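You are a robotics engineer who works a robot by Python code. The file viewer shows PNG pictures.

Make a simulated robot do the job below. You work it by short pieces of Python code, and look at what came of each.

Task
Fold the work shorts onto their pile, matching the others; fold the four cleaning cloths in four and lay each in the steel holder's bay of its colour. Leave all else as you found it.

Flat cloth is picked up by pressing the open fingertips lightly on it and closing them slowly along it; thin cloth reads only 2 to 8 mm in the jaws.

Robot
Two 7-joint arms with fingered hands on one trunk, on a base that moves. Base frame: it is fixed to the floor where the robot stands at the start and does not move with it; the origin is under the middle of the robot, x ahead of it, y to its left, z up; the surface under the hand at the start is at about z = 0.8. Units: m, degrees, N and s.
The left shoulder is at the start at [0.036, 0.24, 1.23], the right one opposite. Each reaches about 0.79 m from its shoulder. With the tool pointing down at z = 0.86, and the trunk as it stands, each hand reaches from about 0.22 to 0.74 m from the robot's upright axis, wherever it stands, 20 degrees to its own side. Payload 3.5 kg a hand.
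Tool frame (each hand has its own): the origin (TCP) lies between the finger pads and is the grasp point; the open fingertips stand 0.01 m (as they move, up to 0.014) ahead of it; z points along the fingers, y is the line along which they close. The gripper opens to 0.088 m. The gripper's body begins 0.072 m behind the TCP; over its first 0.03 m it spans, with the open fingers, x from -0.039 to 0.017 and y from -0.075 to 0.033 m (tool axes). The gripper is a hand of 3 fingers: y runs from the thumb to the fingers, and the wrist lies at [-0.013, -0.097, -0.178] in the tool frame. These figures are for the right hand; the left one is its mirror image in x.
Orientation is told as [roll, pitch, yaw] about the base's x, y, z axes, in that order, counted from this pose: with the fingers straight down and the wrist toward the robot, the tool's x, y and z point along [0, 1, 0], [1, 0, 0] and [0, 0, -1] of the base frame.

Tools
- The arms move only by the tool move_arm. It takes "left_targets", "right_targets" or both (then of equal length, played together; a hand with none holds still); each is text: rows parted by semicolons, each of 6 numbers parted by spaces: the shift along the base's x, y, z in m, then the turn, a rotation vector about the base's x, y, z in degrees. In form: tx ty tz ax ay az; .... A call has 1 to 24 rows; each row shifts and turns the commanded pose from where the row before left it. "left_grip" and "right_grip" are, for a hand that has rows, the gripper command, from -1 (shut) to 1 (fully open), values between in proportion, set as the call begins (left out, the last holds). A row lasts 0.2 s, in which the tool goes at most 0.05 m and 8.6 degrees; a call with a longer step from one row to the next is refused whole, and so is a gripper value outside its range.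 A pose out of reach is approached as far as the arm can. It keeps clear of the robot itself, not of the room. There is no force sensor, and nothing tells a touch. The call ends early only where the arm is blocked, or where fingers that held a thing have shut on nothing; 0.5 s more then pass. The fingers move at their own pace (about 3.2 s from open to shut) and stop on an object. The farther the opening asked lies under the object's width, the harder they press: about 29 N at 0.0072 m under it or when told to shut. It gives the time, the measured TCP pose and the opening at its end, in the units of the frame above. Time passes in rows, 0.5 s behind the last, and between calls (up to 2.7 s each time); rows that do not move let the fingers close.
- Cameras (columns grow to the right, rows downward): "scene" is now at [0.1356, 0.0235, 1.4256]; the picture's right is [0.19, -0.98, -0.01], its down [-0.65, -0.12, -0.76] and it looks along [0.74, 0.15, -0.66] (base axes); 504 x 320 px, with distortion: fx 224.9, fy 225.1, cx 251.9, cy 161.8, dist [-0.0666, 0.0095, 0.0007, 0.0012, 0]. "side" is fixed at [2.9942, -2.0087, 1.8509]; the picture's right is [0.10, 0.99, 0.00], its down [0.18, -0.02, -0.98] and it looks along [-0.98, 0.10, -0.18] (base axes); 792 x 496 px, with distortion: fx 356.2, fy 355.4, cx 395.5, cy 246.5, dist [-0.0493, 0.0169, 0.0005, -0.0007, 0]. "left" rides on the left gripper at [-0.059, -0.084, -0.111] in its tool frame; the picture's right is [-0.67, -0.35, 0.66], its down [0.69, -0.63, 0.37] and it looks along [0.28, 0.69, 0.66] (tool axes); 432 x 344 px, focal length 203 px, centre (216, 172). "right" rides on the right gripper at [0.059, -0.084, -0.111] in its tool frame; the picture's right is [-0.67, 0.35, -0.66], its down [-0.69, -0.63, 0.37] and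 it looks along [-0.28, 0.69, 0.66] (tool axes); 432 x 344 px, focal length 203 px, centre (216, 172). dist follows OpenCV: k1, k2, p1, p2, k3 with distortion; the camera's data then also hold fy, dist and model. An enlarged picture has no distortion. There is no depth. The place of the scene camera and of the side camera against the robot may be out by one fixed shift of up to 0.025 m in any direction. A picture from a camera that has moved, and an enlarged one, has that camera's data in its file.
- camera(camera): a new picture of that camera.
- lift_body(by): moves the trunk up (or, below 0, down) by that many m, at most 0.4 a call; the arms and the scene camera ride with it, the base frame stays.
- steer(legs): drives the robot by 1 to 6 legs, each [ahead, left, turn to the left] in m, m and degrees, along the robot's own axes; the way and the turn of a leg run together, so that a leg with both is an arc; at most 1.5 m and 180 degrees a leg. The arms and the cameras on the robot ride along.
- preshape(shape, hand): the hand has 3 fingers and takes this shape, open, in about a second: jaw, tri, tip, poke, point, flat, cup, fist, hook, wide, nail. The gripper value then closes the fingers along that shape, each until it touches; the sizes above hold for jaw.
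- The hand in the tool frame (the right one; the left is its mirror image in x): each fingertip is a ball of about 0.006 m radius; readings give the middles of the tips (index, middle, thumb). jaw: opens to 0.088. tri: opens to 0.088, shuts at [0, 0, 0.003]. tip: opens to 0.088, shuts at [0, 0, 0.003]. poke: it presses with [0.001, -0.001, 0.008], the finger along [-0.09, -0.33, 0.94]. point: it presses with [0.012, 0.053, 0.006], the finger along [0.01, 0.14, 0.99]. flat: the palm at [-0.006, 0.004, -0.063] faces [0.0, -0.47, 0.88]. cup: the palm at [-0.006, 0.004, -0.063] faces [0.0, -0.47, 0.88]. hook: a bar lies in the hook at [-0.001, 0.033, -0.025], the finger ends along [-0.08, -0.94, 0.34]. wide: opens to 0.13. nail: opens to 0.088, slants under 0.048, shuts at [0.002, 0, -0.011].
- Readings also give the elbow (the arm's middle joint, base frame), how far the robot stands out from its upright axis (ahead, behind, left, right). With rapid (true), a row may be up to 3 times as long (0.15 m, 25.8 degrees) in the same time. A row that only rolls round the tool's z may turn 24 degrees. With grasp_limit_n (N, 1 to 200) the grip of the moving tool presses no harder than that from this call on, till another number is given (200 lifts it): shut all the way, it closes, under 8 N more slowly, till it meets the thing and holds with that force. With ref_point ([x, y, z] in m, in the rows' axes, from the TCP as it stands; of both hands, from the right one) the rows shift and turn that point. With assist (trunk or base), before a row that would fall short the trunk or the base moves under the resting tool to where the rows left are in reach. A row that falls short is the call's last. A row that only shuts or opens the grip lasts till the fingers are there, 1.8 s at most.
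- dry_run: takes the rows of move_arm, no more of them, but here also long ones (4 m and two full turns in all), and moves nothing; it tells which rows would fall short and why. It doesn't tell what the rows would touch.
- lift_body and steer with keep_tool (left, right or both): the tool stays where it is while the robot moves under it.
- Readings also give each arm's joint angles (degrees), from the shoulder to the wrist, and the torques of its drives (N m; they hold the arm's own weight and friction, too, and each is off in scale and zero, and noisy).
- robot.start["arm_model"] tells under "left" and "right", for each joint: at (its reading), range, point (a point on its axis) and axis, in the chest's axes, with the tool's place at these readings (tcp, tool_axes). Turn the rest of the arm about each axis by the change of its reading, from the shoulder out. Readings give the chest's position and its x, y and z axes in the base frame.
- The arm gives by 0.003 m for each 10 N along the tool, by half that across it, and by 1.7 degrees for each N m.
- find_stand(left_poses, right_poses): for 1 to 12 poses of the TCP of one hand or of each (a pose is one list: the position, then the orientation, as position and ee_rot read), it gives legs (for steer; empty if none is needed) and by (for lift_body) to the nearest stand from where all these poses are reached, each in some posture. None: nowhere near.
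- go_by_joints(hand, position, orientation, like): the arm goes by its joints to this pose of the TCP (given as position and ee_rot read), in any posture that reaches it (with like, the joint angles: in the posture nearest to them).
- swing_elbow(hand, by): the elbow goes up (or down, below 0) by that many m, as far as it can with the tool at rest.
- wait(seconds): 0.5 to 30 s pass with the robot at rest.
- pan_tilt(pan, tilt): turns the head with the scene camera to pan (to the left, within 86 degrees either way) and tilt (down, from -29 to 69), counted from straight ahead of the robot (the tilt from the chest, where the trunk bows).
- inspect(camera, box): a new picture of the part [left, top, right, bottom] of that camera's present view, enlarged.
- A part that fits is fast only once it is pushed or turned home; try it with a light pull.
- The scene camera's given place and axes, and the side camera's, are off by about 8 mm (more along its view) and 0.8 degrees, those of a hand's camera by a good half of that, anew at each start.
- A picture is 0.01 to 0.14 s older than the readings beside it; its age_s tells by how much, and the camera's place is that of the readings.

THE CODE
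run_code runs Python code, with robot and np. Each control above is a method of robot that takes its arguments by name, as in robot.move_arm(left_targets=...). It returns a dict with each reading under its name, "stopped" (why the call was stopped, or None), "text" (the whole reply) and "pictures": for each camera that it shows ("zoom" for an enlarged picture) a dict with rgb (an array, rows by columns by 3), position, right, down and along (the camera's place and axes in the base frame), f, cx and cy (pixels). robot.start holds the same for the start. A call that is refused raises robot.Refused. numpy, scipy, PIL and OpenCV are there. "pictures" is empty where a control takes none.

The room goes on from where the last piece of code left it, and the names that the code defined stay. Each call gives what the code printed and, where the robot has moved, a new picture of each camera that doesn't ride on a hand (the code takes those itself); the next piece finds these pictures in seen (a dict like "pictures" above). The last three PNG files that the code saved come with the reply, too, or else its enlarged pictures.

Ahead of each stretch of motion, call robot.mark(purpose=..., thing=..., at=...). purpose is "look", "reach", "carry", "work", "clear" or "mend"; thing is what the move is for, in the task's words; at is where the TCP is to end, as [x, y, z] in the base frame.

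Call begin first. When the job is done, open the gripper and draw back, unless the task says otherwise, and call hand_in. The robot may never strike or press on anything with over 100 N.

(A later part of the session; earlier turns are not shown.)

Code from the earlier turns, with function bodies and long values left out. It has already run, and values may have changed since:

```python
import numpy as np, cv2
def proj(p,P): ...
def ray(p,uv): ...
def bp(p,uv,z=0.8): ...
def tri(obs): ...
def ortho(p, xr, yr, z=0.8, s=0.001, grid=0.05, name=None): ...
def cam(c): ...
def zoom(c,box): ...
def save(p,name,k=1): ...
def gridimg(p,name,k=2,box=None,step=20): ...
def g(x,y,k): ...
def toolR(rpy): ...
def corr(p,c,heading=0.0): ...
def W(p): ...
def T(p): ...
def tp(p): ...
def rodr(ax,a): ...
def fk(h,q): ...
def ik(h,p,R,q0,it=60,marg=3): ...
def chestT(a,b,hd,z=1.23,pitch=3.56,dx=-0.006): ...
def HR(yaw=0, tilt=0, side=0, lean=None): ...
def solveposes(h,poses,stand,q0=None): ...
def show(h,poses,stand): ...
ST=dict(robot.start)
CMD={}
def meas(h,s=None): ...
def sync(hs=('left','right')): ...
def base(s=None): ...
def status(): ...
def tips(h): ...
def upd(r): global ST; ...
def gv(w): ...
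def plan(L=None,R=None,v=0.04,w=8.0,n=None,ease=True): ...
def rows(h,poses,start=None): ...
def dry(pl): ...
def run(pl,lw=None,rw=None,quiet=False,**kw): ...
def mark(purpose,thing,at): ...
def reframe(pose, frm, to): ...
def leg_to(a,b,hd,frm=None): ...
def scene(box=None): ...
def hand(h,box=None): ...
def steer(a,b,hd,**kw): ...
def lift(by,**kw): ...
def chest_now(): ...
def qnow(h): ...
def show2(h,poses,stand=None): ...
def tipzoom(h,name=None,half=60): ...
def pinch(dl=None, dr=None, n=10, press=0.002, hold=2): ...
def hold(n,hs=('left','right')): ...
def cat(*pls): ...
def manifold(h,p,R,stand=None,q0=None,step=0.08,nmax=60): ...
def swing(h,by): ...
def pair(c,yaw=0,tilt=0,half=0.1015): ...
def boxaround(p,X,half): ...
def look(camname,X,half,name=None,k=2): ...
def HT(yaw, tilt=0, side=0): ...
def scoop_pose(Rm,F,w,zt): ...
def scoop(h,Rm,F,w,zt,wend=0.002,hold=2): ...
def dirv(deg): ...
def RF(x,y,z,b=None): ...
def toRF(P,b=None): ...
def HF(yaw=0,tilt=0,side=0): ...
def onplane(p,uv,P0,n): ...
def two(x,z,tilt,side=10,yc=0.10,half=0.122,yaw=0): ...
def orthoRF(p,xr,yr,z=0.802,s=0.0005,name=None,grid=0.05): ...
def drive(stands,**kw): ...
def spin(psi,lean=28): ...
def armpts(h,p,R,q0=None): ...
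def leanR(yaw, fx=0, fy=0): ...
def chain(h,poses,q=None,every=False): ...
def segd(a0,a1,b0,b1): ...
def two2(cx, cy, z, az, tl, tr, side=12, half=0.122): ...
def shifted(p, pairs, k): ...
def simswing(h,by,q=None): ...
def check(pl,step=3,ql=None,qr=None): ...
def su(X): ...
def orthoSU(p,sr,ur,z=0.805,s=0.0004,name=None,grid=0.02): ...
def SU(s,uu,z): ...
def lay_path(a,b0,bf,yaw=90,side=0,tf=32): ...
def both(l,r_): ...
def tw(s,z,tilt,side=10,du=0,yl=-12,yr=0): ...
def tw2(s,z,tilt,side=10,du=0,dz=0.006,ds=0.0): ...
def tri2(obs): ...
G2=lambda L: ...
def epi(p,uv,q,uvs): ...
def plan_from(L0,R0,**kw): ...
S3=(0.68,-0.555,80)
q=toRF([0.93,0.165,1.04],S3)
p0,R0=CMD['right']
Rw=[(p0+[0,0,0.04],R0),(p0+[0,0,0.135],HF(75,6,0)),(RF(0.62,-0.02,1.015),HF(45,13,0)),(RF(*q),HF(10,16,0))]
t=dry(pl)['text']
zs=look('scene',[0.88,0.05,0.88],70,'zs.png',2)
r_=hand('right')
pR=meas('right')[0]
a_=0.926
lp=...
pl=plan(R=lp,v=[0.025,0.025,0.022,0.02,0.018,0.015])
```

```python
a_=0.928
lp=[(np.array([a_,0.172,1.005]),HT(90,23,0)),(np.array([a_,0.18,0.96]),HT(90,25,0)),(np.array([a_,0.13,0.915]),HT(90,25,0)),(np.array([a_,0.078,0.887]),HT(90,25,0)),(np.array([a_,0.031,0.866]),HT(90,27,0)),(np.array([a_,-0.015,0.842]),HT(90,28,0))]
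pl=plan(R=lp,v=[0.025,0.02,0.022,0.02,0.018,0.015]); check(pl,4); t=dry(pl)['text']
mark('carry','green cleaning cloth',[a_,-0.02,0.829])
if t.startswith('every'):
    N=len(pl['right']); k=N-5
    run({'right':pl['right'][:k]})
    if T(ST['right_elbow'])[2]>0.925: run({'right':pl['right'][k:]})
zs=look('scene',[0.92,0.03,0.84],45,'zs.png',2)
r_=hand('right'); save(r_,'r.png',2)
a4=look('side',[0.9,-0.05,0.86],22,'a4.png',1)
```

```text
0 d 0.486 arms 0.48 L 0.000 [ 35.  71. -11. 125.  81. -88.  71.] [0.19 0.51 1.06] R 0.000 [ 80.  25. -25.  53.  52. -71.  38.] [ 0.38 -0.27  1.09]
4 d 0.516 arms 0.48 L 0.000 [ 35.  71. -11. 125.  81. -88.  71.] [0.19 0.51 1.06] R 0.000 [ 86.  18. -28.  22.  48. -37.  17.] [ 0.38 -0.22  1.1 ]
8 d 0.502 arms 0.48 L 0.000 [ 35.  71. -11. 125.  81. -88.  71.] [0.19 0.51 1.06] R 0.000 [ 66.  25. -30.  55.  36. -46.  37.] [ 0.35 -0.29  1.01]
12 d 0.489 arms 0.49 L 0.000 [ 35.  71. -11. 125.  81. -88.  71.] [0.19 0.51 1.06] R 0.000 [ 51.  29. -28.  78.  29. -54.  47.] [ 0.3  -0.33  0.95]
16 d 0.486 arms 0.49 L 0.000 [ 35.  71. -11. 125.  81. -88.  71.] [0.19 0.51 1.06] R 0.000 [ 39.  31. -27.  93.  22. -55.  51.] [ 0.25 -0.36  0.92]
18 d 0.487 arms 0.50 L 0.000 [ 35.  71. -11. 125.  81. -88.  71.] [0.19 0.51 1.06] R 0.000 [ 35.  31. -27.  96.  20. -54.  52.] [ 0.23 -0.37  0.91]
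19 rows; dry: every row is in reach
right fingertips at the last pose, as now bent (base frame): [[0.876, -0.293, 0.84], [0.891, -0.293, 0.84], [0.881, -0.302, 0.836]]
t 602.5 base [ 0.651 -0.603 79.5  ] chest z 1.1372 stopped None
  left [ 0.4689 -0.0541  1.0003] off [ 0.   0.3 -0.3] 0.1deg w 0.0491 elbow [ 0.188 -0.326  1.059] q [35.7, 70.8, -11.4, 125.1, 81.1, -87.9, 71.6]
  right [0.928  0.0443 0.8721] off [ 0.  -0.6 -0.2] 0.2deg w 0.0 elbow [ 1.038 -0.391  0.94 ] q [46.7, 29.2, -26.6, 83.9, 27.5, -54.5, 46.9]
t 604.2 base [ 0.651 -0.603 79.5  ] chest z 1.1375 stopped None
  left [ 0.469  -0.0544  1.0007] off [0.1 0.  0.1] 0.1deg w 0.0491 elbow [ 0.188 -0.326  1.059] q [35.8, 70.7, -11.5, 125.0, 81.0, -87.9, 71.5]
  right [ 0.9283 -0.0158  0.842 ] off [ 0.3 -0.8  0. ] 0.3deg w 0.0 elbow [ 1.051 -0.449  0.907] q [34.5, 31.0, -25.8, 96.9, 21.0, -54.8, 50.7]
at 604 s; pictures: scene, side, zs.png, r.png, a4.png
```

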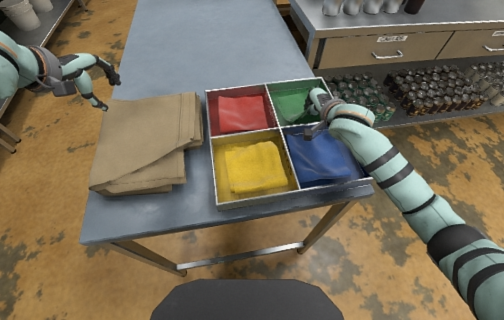

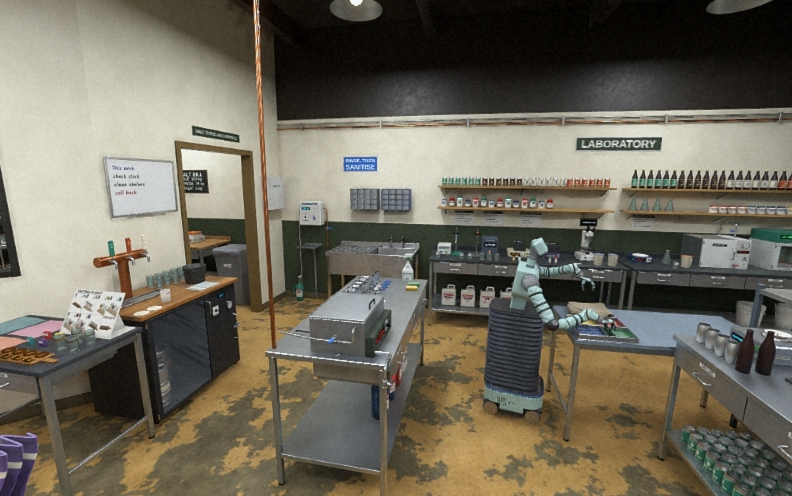

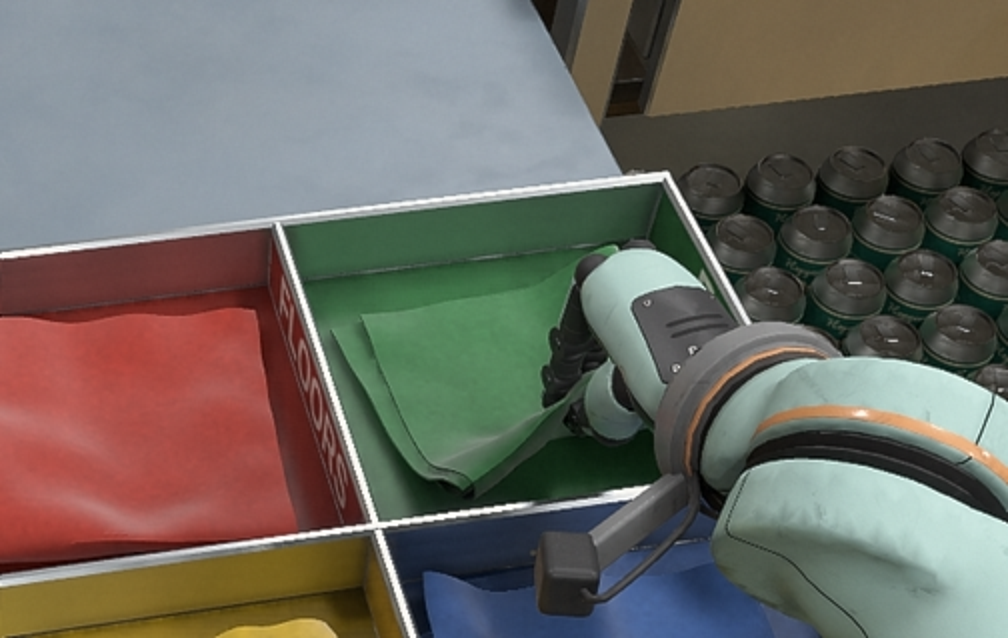

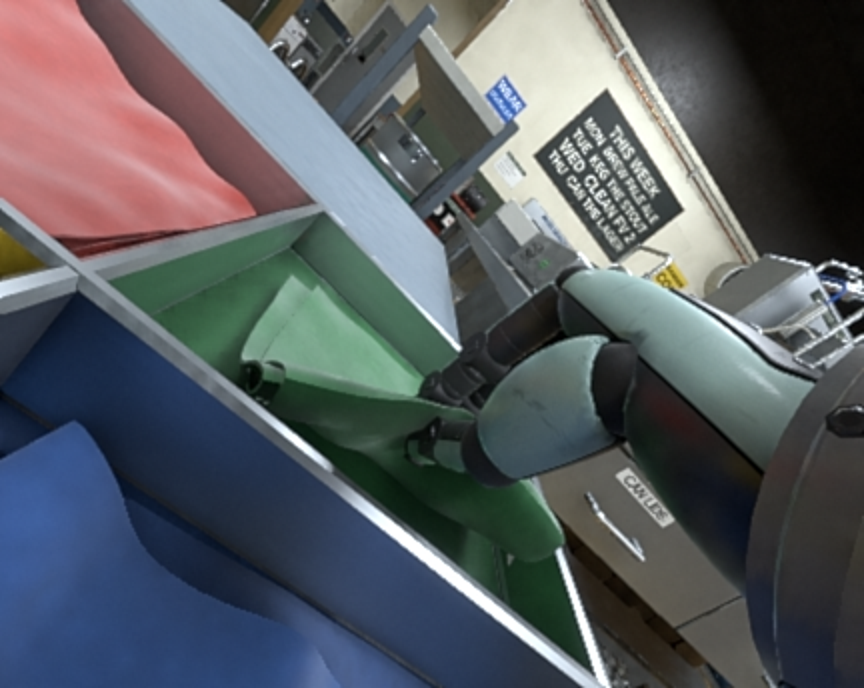

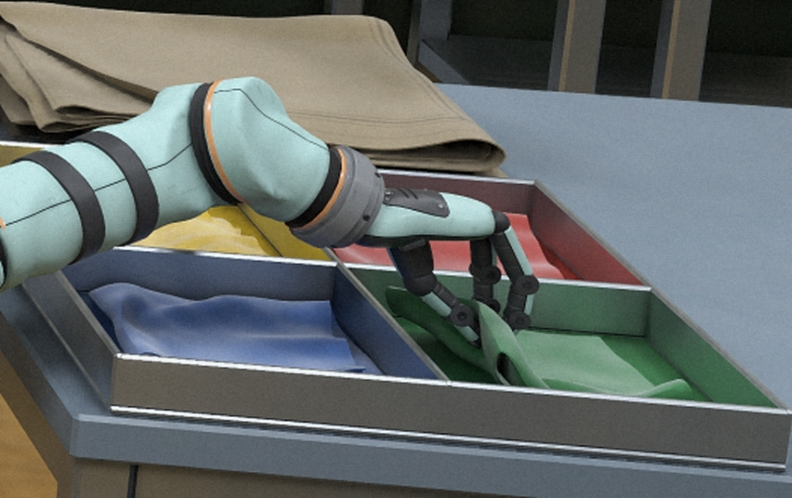

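```python
run(plan(R=[(np.array([a_,-0.019,0.829]),HT(90,29,0))],v=0.008),quiet=True)
mark('clear','green cleaning cloth',[a_,-0.033,0.90])
pl=cat(hold(4,('right',)),plan(R=[(np.array([a_,-0.030,0.85]),HT(90,24,0)),(np.array([a_,-0.033,0.90]),HT(90,20,0))],v=[0.01,0.02]))
run(pl,rw=0.026)
zs=look('scene',[0.92,0.03,0.84],45,'zs.png',2)
r_=hand('right'); save(r_,'r.png',2)
a4=look('side',[0.9,-0.05,0.86],22,'a4.png',2)
```

```text
t 609.0 base [ 0.651 -0.603 79.5  ] chest z 1.1375 stopped None
  left [ 0.469  -0.0544  1.0005] off [ 0.1  0.  -0.1] 0.0deg w 0.0491 elbow [ 0.188 -0.326  1.059] q [35.7, 70.7, -11.5, 125.0, 81.0, -87.9, 71.5]
  right [ 0.9291 -0.033   0.9001] off [ 1.1 -0.   0.1] 0.1deg w 0.0254 elbow [ 1.063 -0.426  0.931] q [40.0, 33.9, -22.1, 104.8, 40.2, -77.5, 53.2]
at 609 s; pictures: scene, side, zs.png, r.png, a4.png
```

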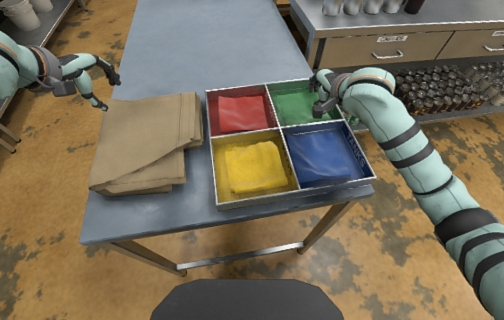

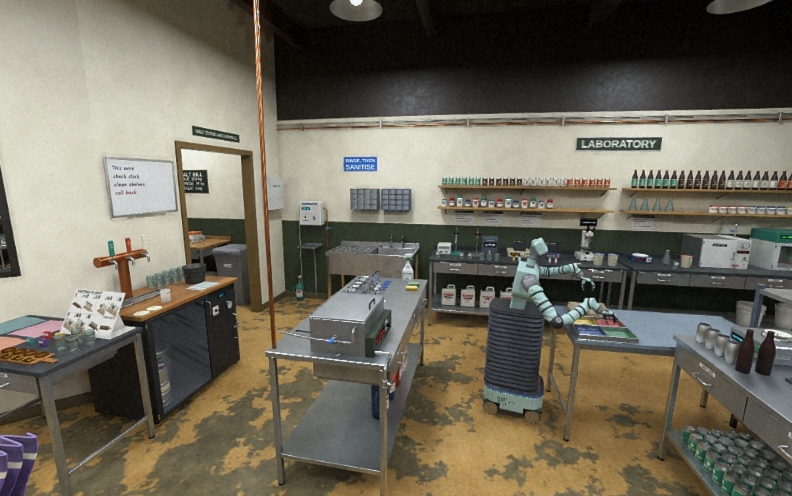

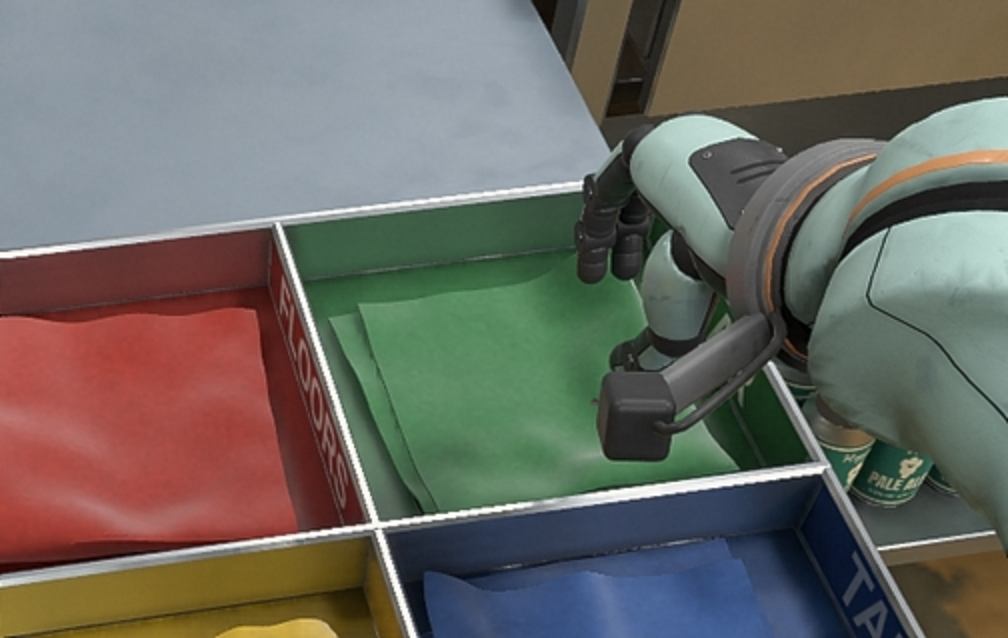

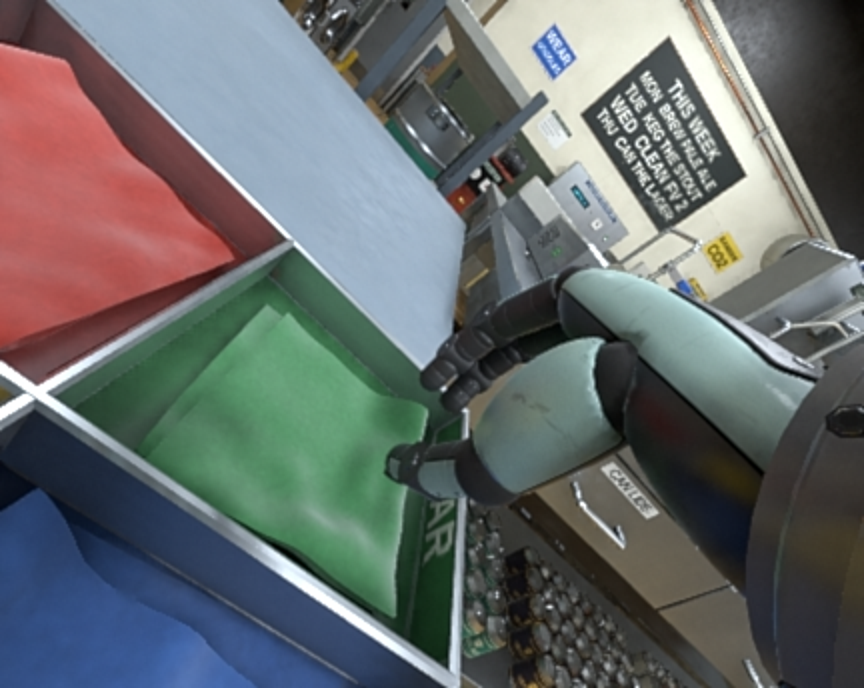

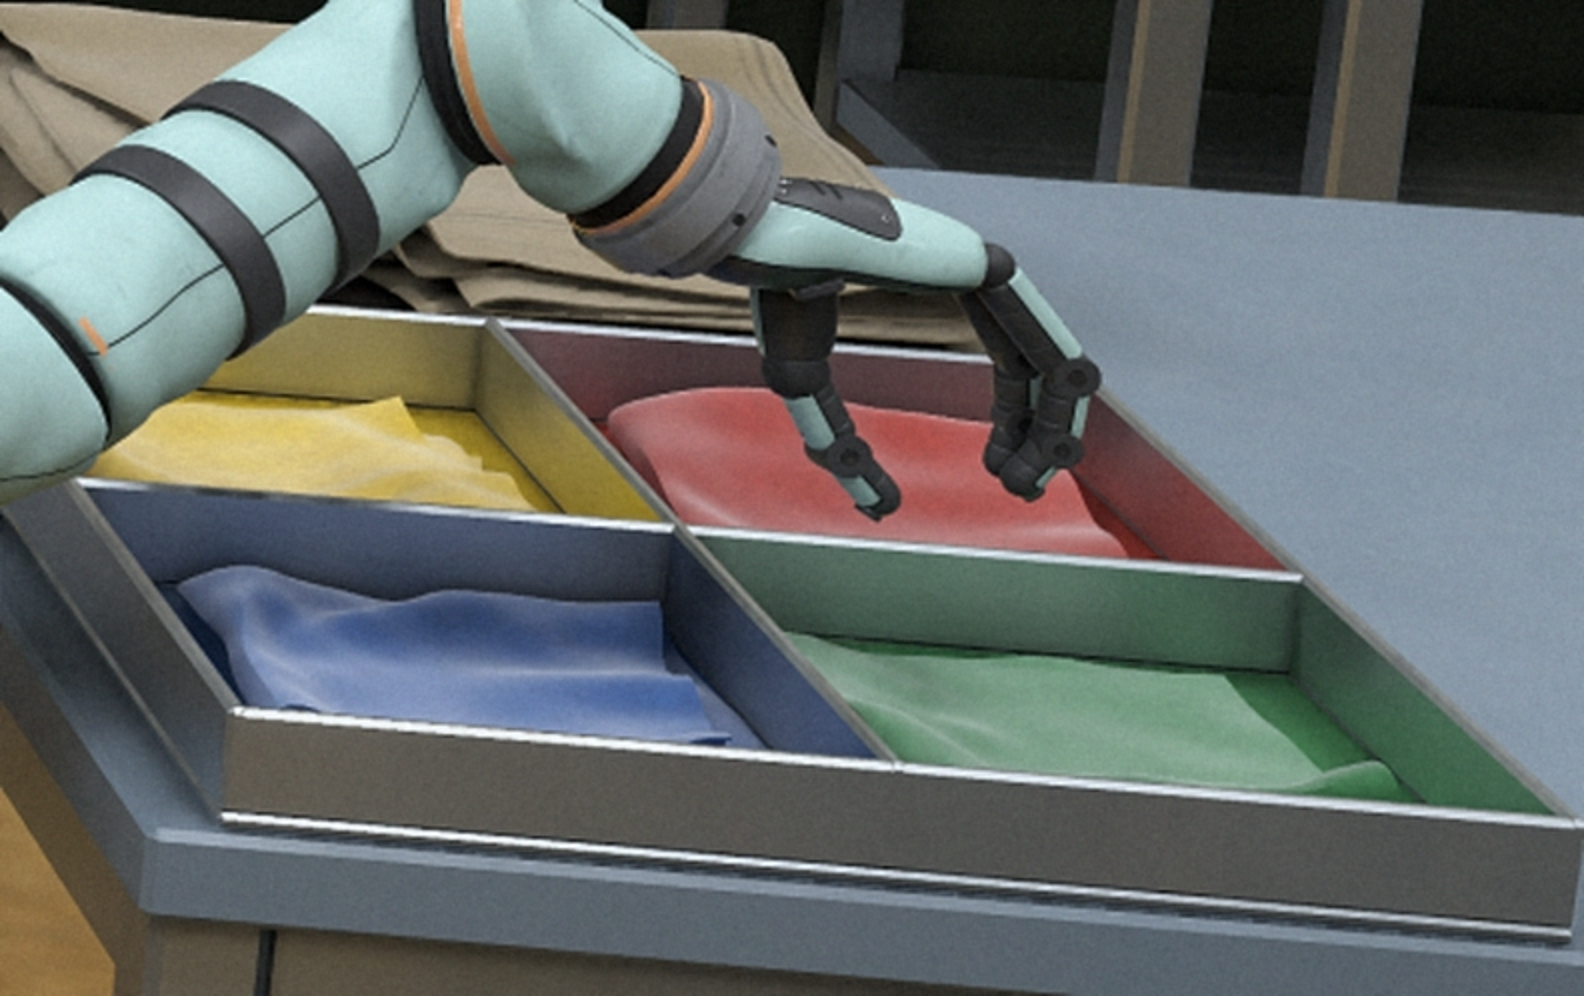

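```python
c,Rc=chest_now()
Rw=[(np.array([0.94,-0.045,0.965]),HT(89,16,0)),(RF(0.50,-0.33,1.03),HF(5,12,4))]
pl=plan(R=Rw,v=0.035); pl['left']=[CMD['left']]*len(pl['right']); check(pl,3); t=dry(pl)['text']
mark('clear','green cleaning cloth',Rw[-1][0])
if t.startswith('every'): run(pl,lw=0.088,rw=0.088)
z1=look('scene',[0.835,-0.07,0.82],66,'z1.png',2)
z2=look('scene',[0.49,-0.04,0.85],70,'z2.png',2)
a4=look('side',[0.7,-0.05,0.84],24,'a4.png',2)
```

```text
0 d 0.468 arms 0.48 L 0.000 [ 36.  70. -12. 124.  81. -88.  71.] [0.19 0.5  1.06] R 0.000 [ 42.  34. -21. 105.  44. -82.  54.] [ 0.26 -0.37  0.94]
3 d 0.488 arms 0.50 L 0.000 [ 36.  70. -12. 124.  81. -88.  71.] [0.19 0.5  1.06] R 0.000 [  47.   39.  -14.  111.   62. -101.   61.] [ 0.28 -0.39  0.97]
6 d 0.557 arms 0.57 L 0.000 [ 36.  70. -12. 124.  81. -88.  71.] [0.19 0.5  1.06] R 0.000 [  40.   50.   -1.  120.   79. -108.   65.] [ 0.23 -0.45  0.99]
8 d 0.610 arms 0.62 L 0.000 [ 36.  70. -12. 124.  81. -88.  71.] [0.19 0.5  1.06] R 0.000 [  30.   56.   11.  123.   88. -107.   61.] [ 0.19 -0.48  0.99]
9 rows; dry: every row is in reach
left fingertips at the last pose, as now bent (base frame): [[0.452, -0.17, 1.003], [0.44, -0.162, 1.002], [0.413, -0.219, 0.993]]
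right fingertips at the last pose, as now bent (base frame): [[0.969, -0.465, 1.032], [0.982, -0.471, 1.031], [0.958, -0.502, 1.023]]
t 611.3 base [ 0.651 -0.603 79.5  ] chest z 1.137 stopped None
  left [ 0.4695 -0.0543  1.0006] off [0.6 0.1 0. ] 0.1deg w 0.0869 elbow [ 0.189 -0.325  1.059] q [35.9, 70.7, -11.5, 124.9, 81.1, -87.9, 71.5]
  right [ 1.0681 -0.1717  1.0301] off [1.4 0.3 0.1] 0.1deg w 0.0825 elbow [ 1.163 -0.513  1.001] q [29.1, 58.4, 10.5, 123.2, 88.3, -104.5, 61.2]
at 611 s; pictures: scene, side, z1.png, z2.png, a4.png
```

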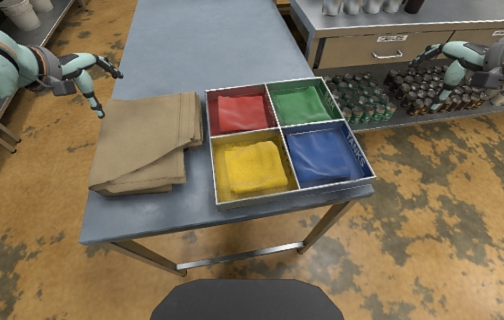

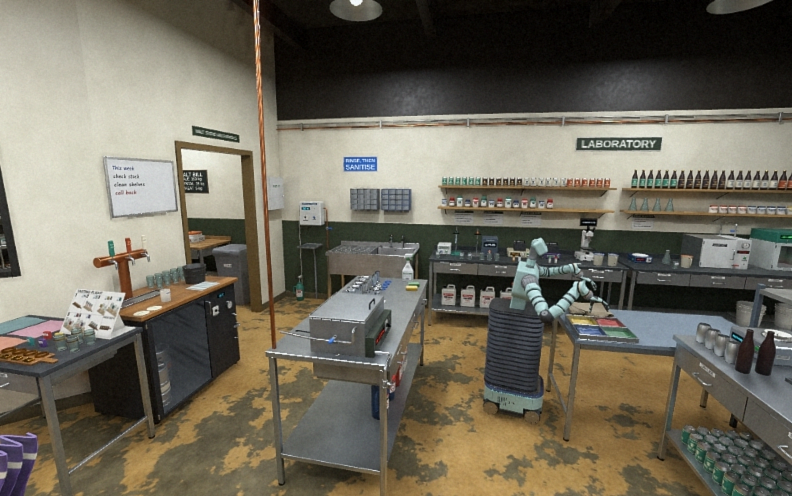

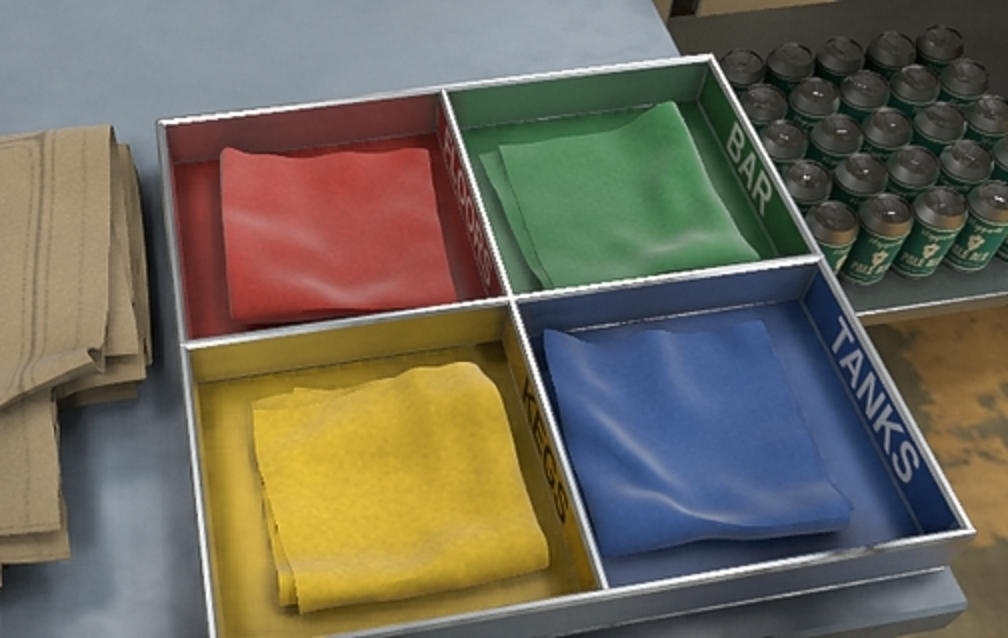

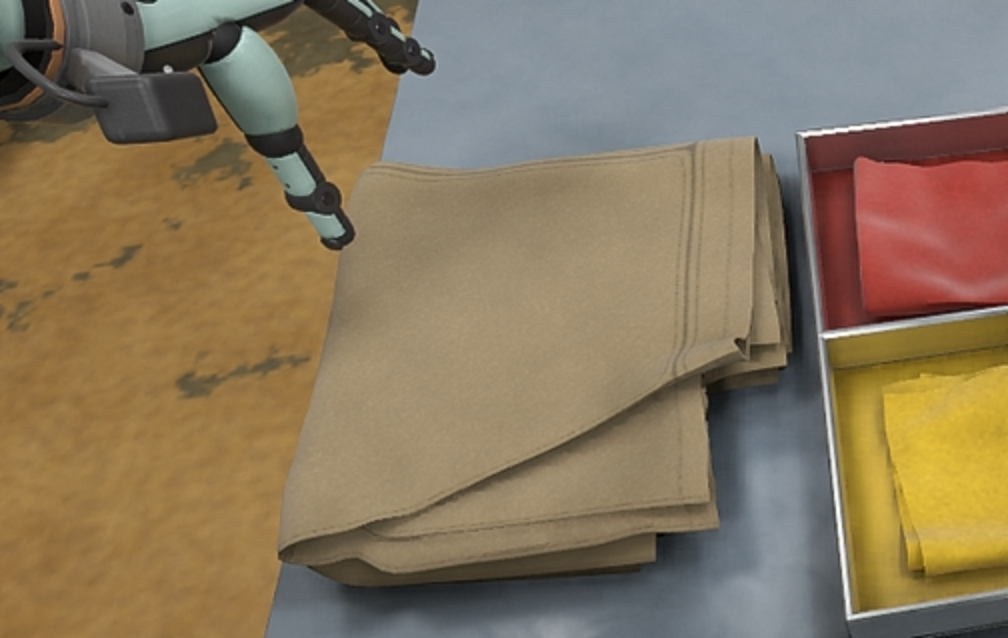

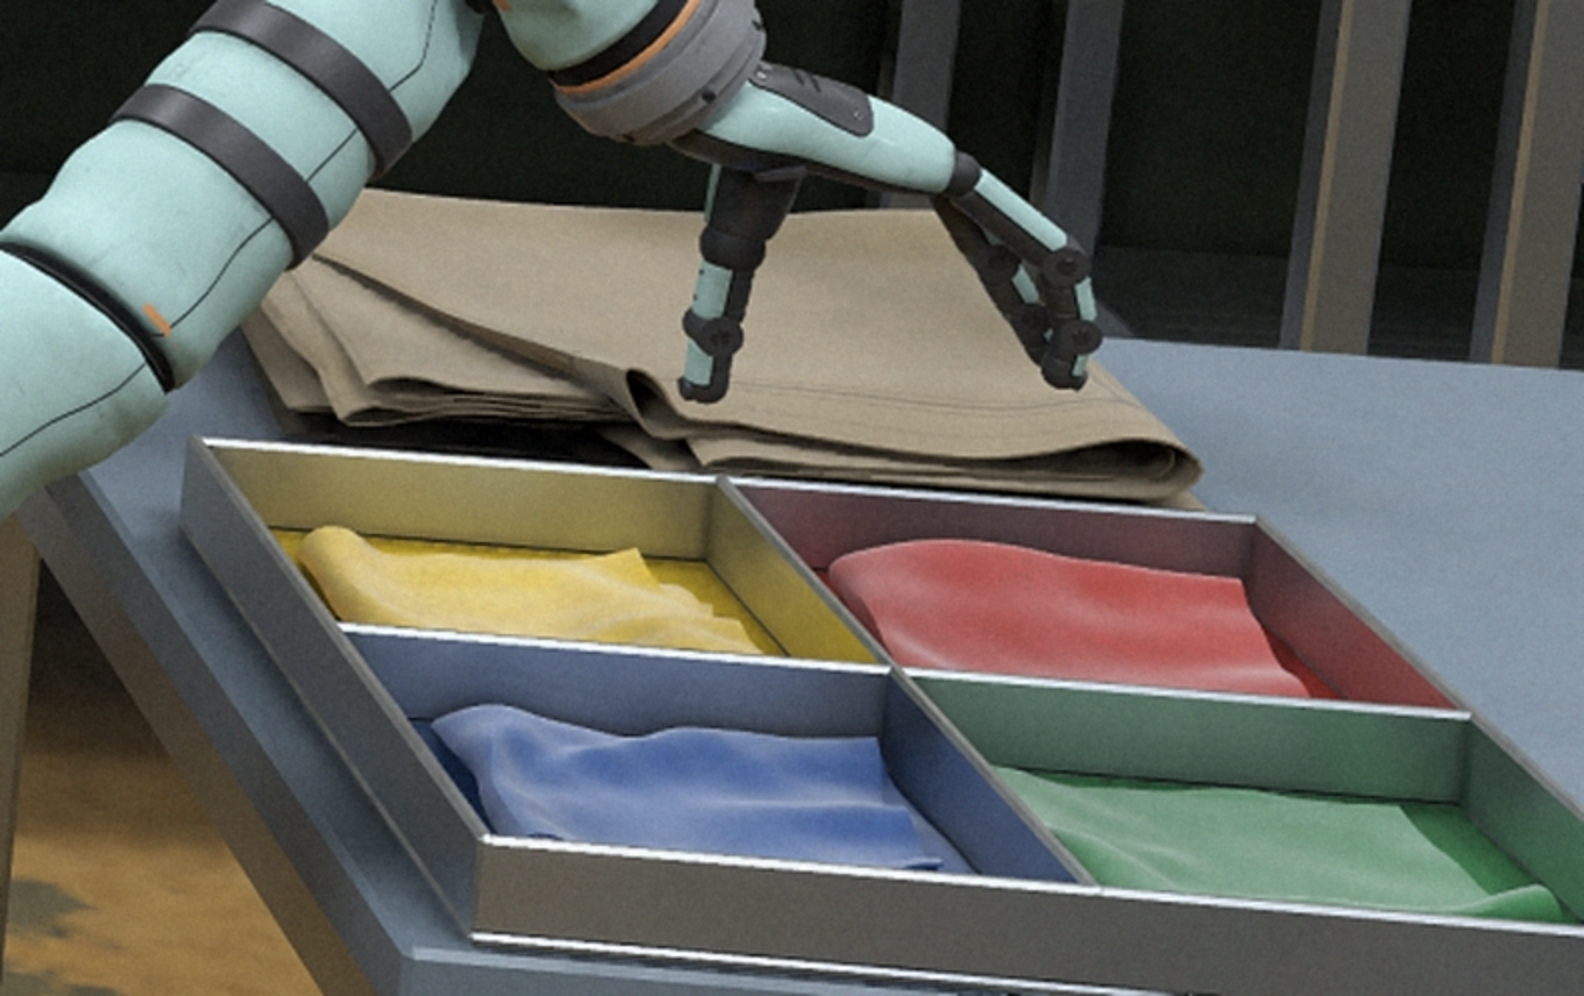

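```python
c,Rc=chest_now()
tgt=RF(0.45,0.37,1.06)
pl=plan(L=[(tgt,HF(-3,14,-5))],v=0.035); check(pl,2); t=dry(pl)['text']
mark('clear','work shorts and cleaning cloths',tgt)
if t.startswith('every'): run(pl)
z1=look('scene',[0.835,-0.08,0.82],72,'z1.png',2)
ortho(z1,(0.62,1.05),(-0.28,0.14),z=0.815,s=0.0005,grid=0.02,name='o.png')
z2=look('scene',[0.49,-0.04,0.85],70,'z2.png',2)
```

```text
0 d 0.621 arms 0.63 L 0.000 [ 33.  73.  -8. 125.  82. -86.  70.] [0.18 0.51 1.06] R 0.000 [  30.   58.   10.  123.   88. -105.   62.] [ 0.19 -0.49  1.  ]
2 d 0.667 arms 0.68 L 0.000 [ 17.  80.  10. 127.  88. -80.  64.] [0.12 0.53 1.09] R 0.000 [  30.   58.   10.  123.   88. -105.   62.] [ 0.19 -0.49  1.  ]
4 d 0.702 arms 0.72 L 0.000 [  5.  79.  27. 127.  94. -81.  58.] [0.09 0.54 1.09] R 0.000 [  30.   58.   10.  123.   88. -105.   62.] [ 0.19 -0.49  1.  ]
5 rows; dry: every row is in reach
left fingertips at the last pose, as now bent (base frame): [[0.353, -0.162, 1.069], [0.341, -0.154, 1.068], [0.3, -0.242, 1.046]]
t 612.8 base [ 0.651 -0.603 79.5  ] chest z 1.1366 stopped None
  left [ 0.3698 -0.0933  1.0601] off [0.5 0.2 0.1] 0.2deg w 0.0869 elbow [ 0.14  -0.415  1.082] q [6.4, 78.5, 26.7, 127.6, 94.8, -83.7, 58.9]
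  right [ 1.0677 -0.1715  1.0301] off [1.  0.5 0.1] 0.1deg w 0.0825 elbow [ 1.164 -0.512  1.002] q [29.4, 58.6, 10.2, 123.1, 88.4, -104.6, 61.4]
at 613 s; pictures: scene, side, z1.png, o.png, z2.png
```

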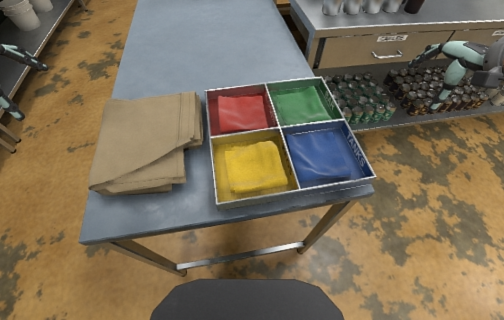

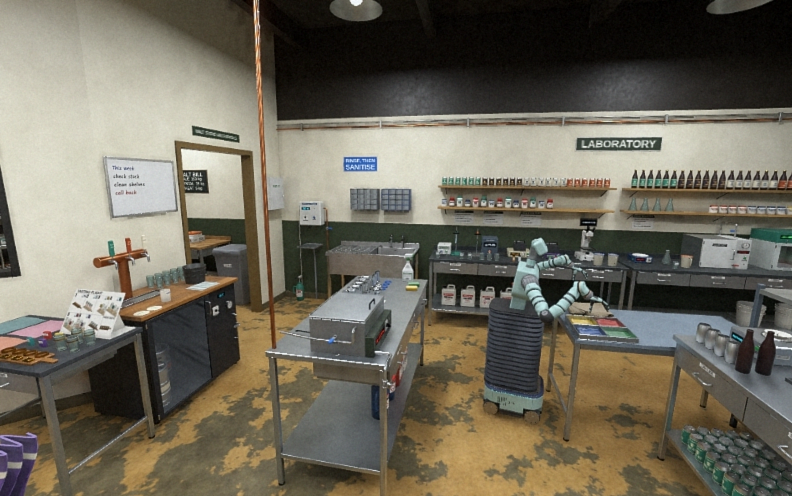

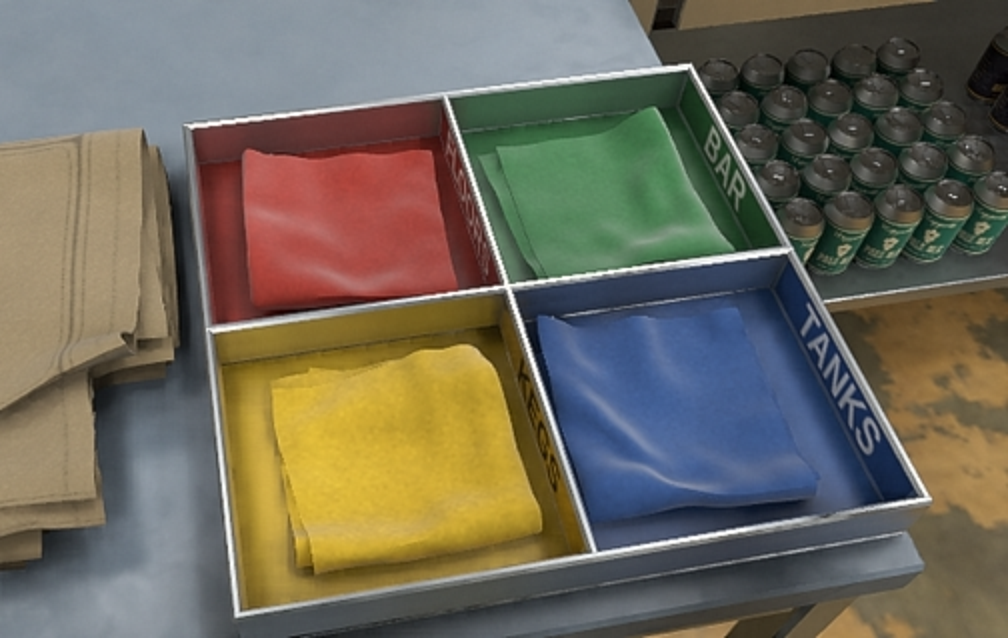

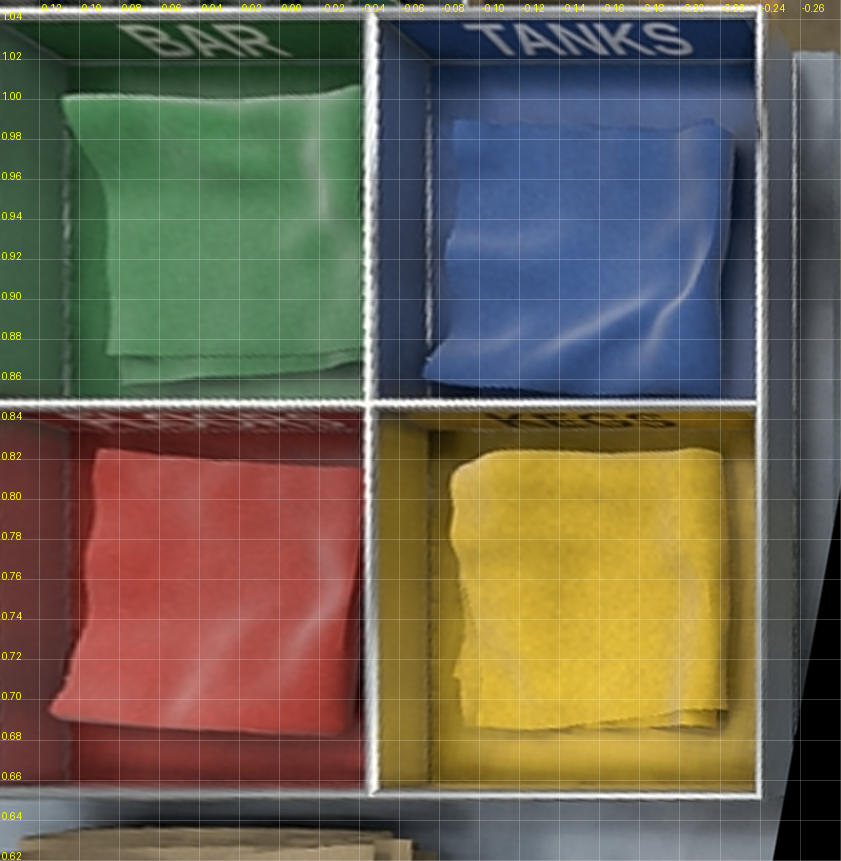

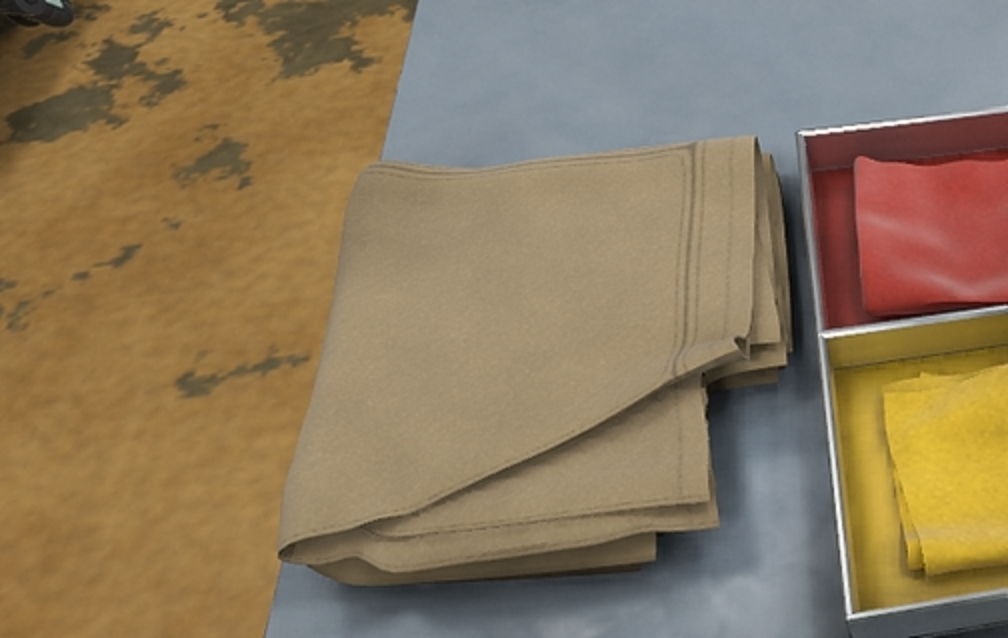

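Request:
hand_in()

```text
Handed in.
```

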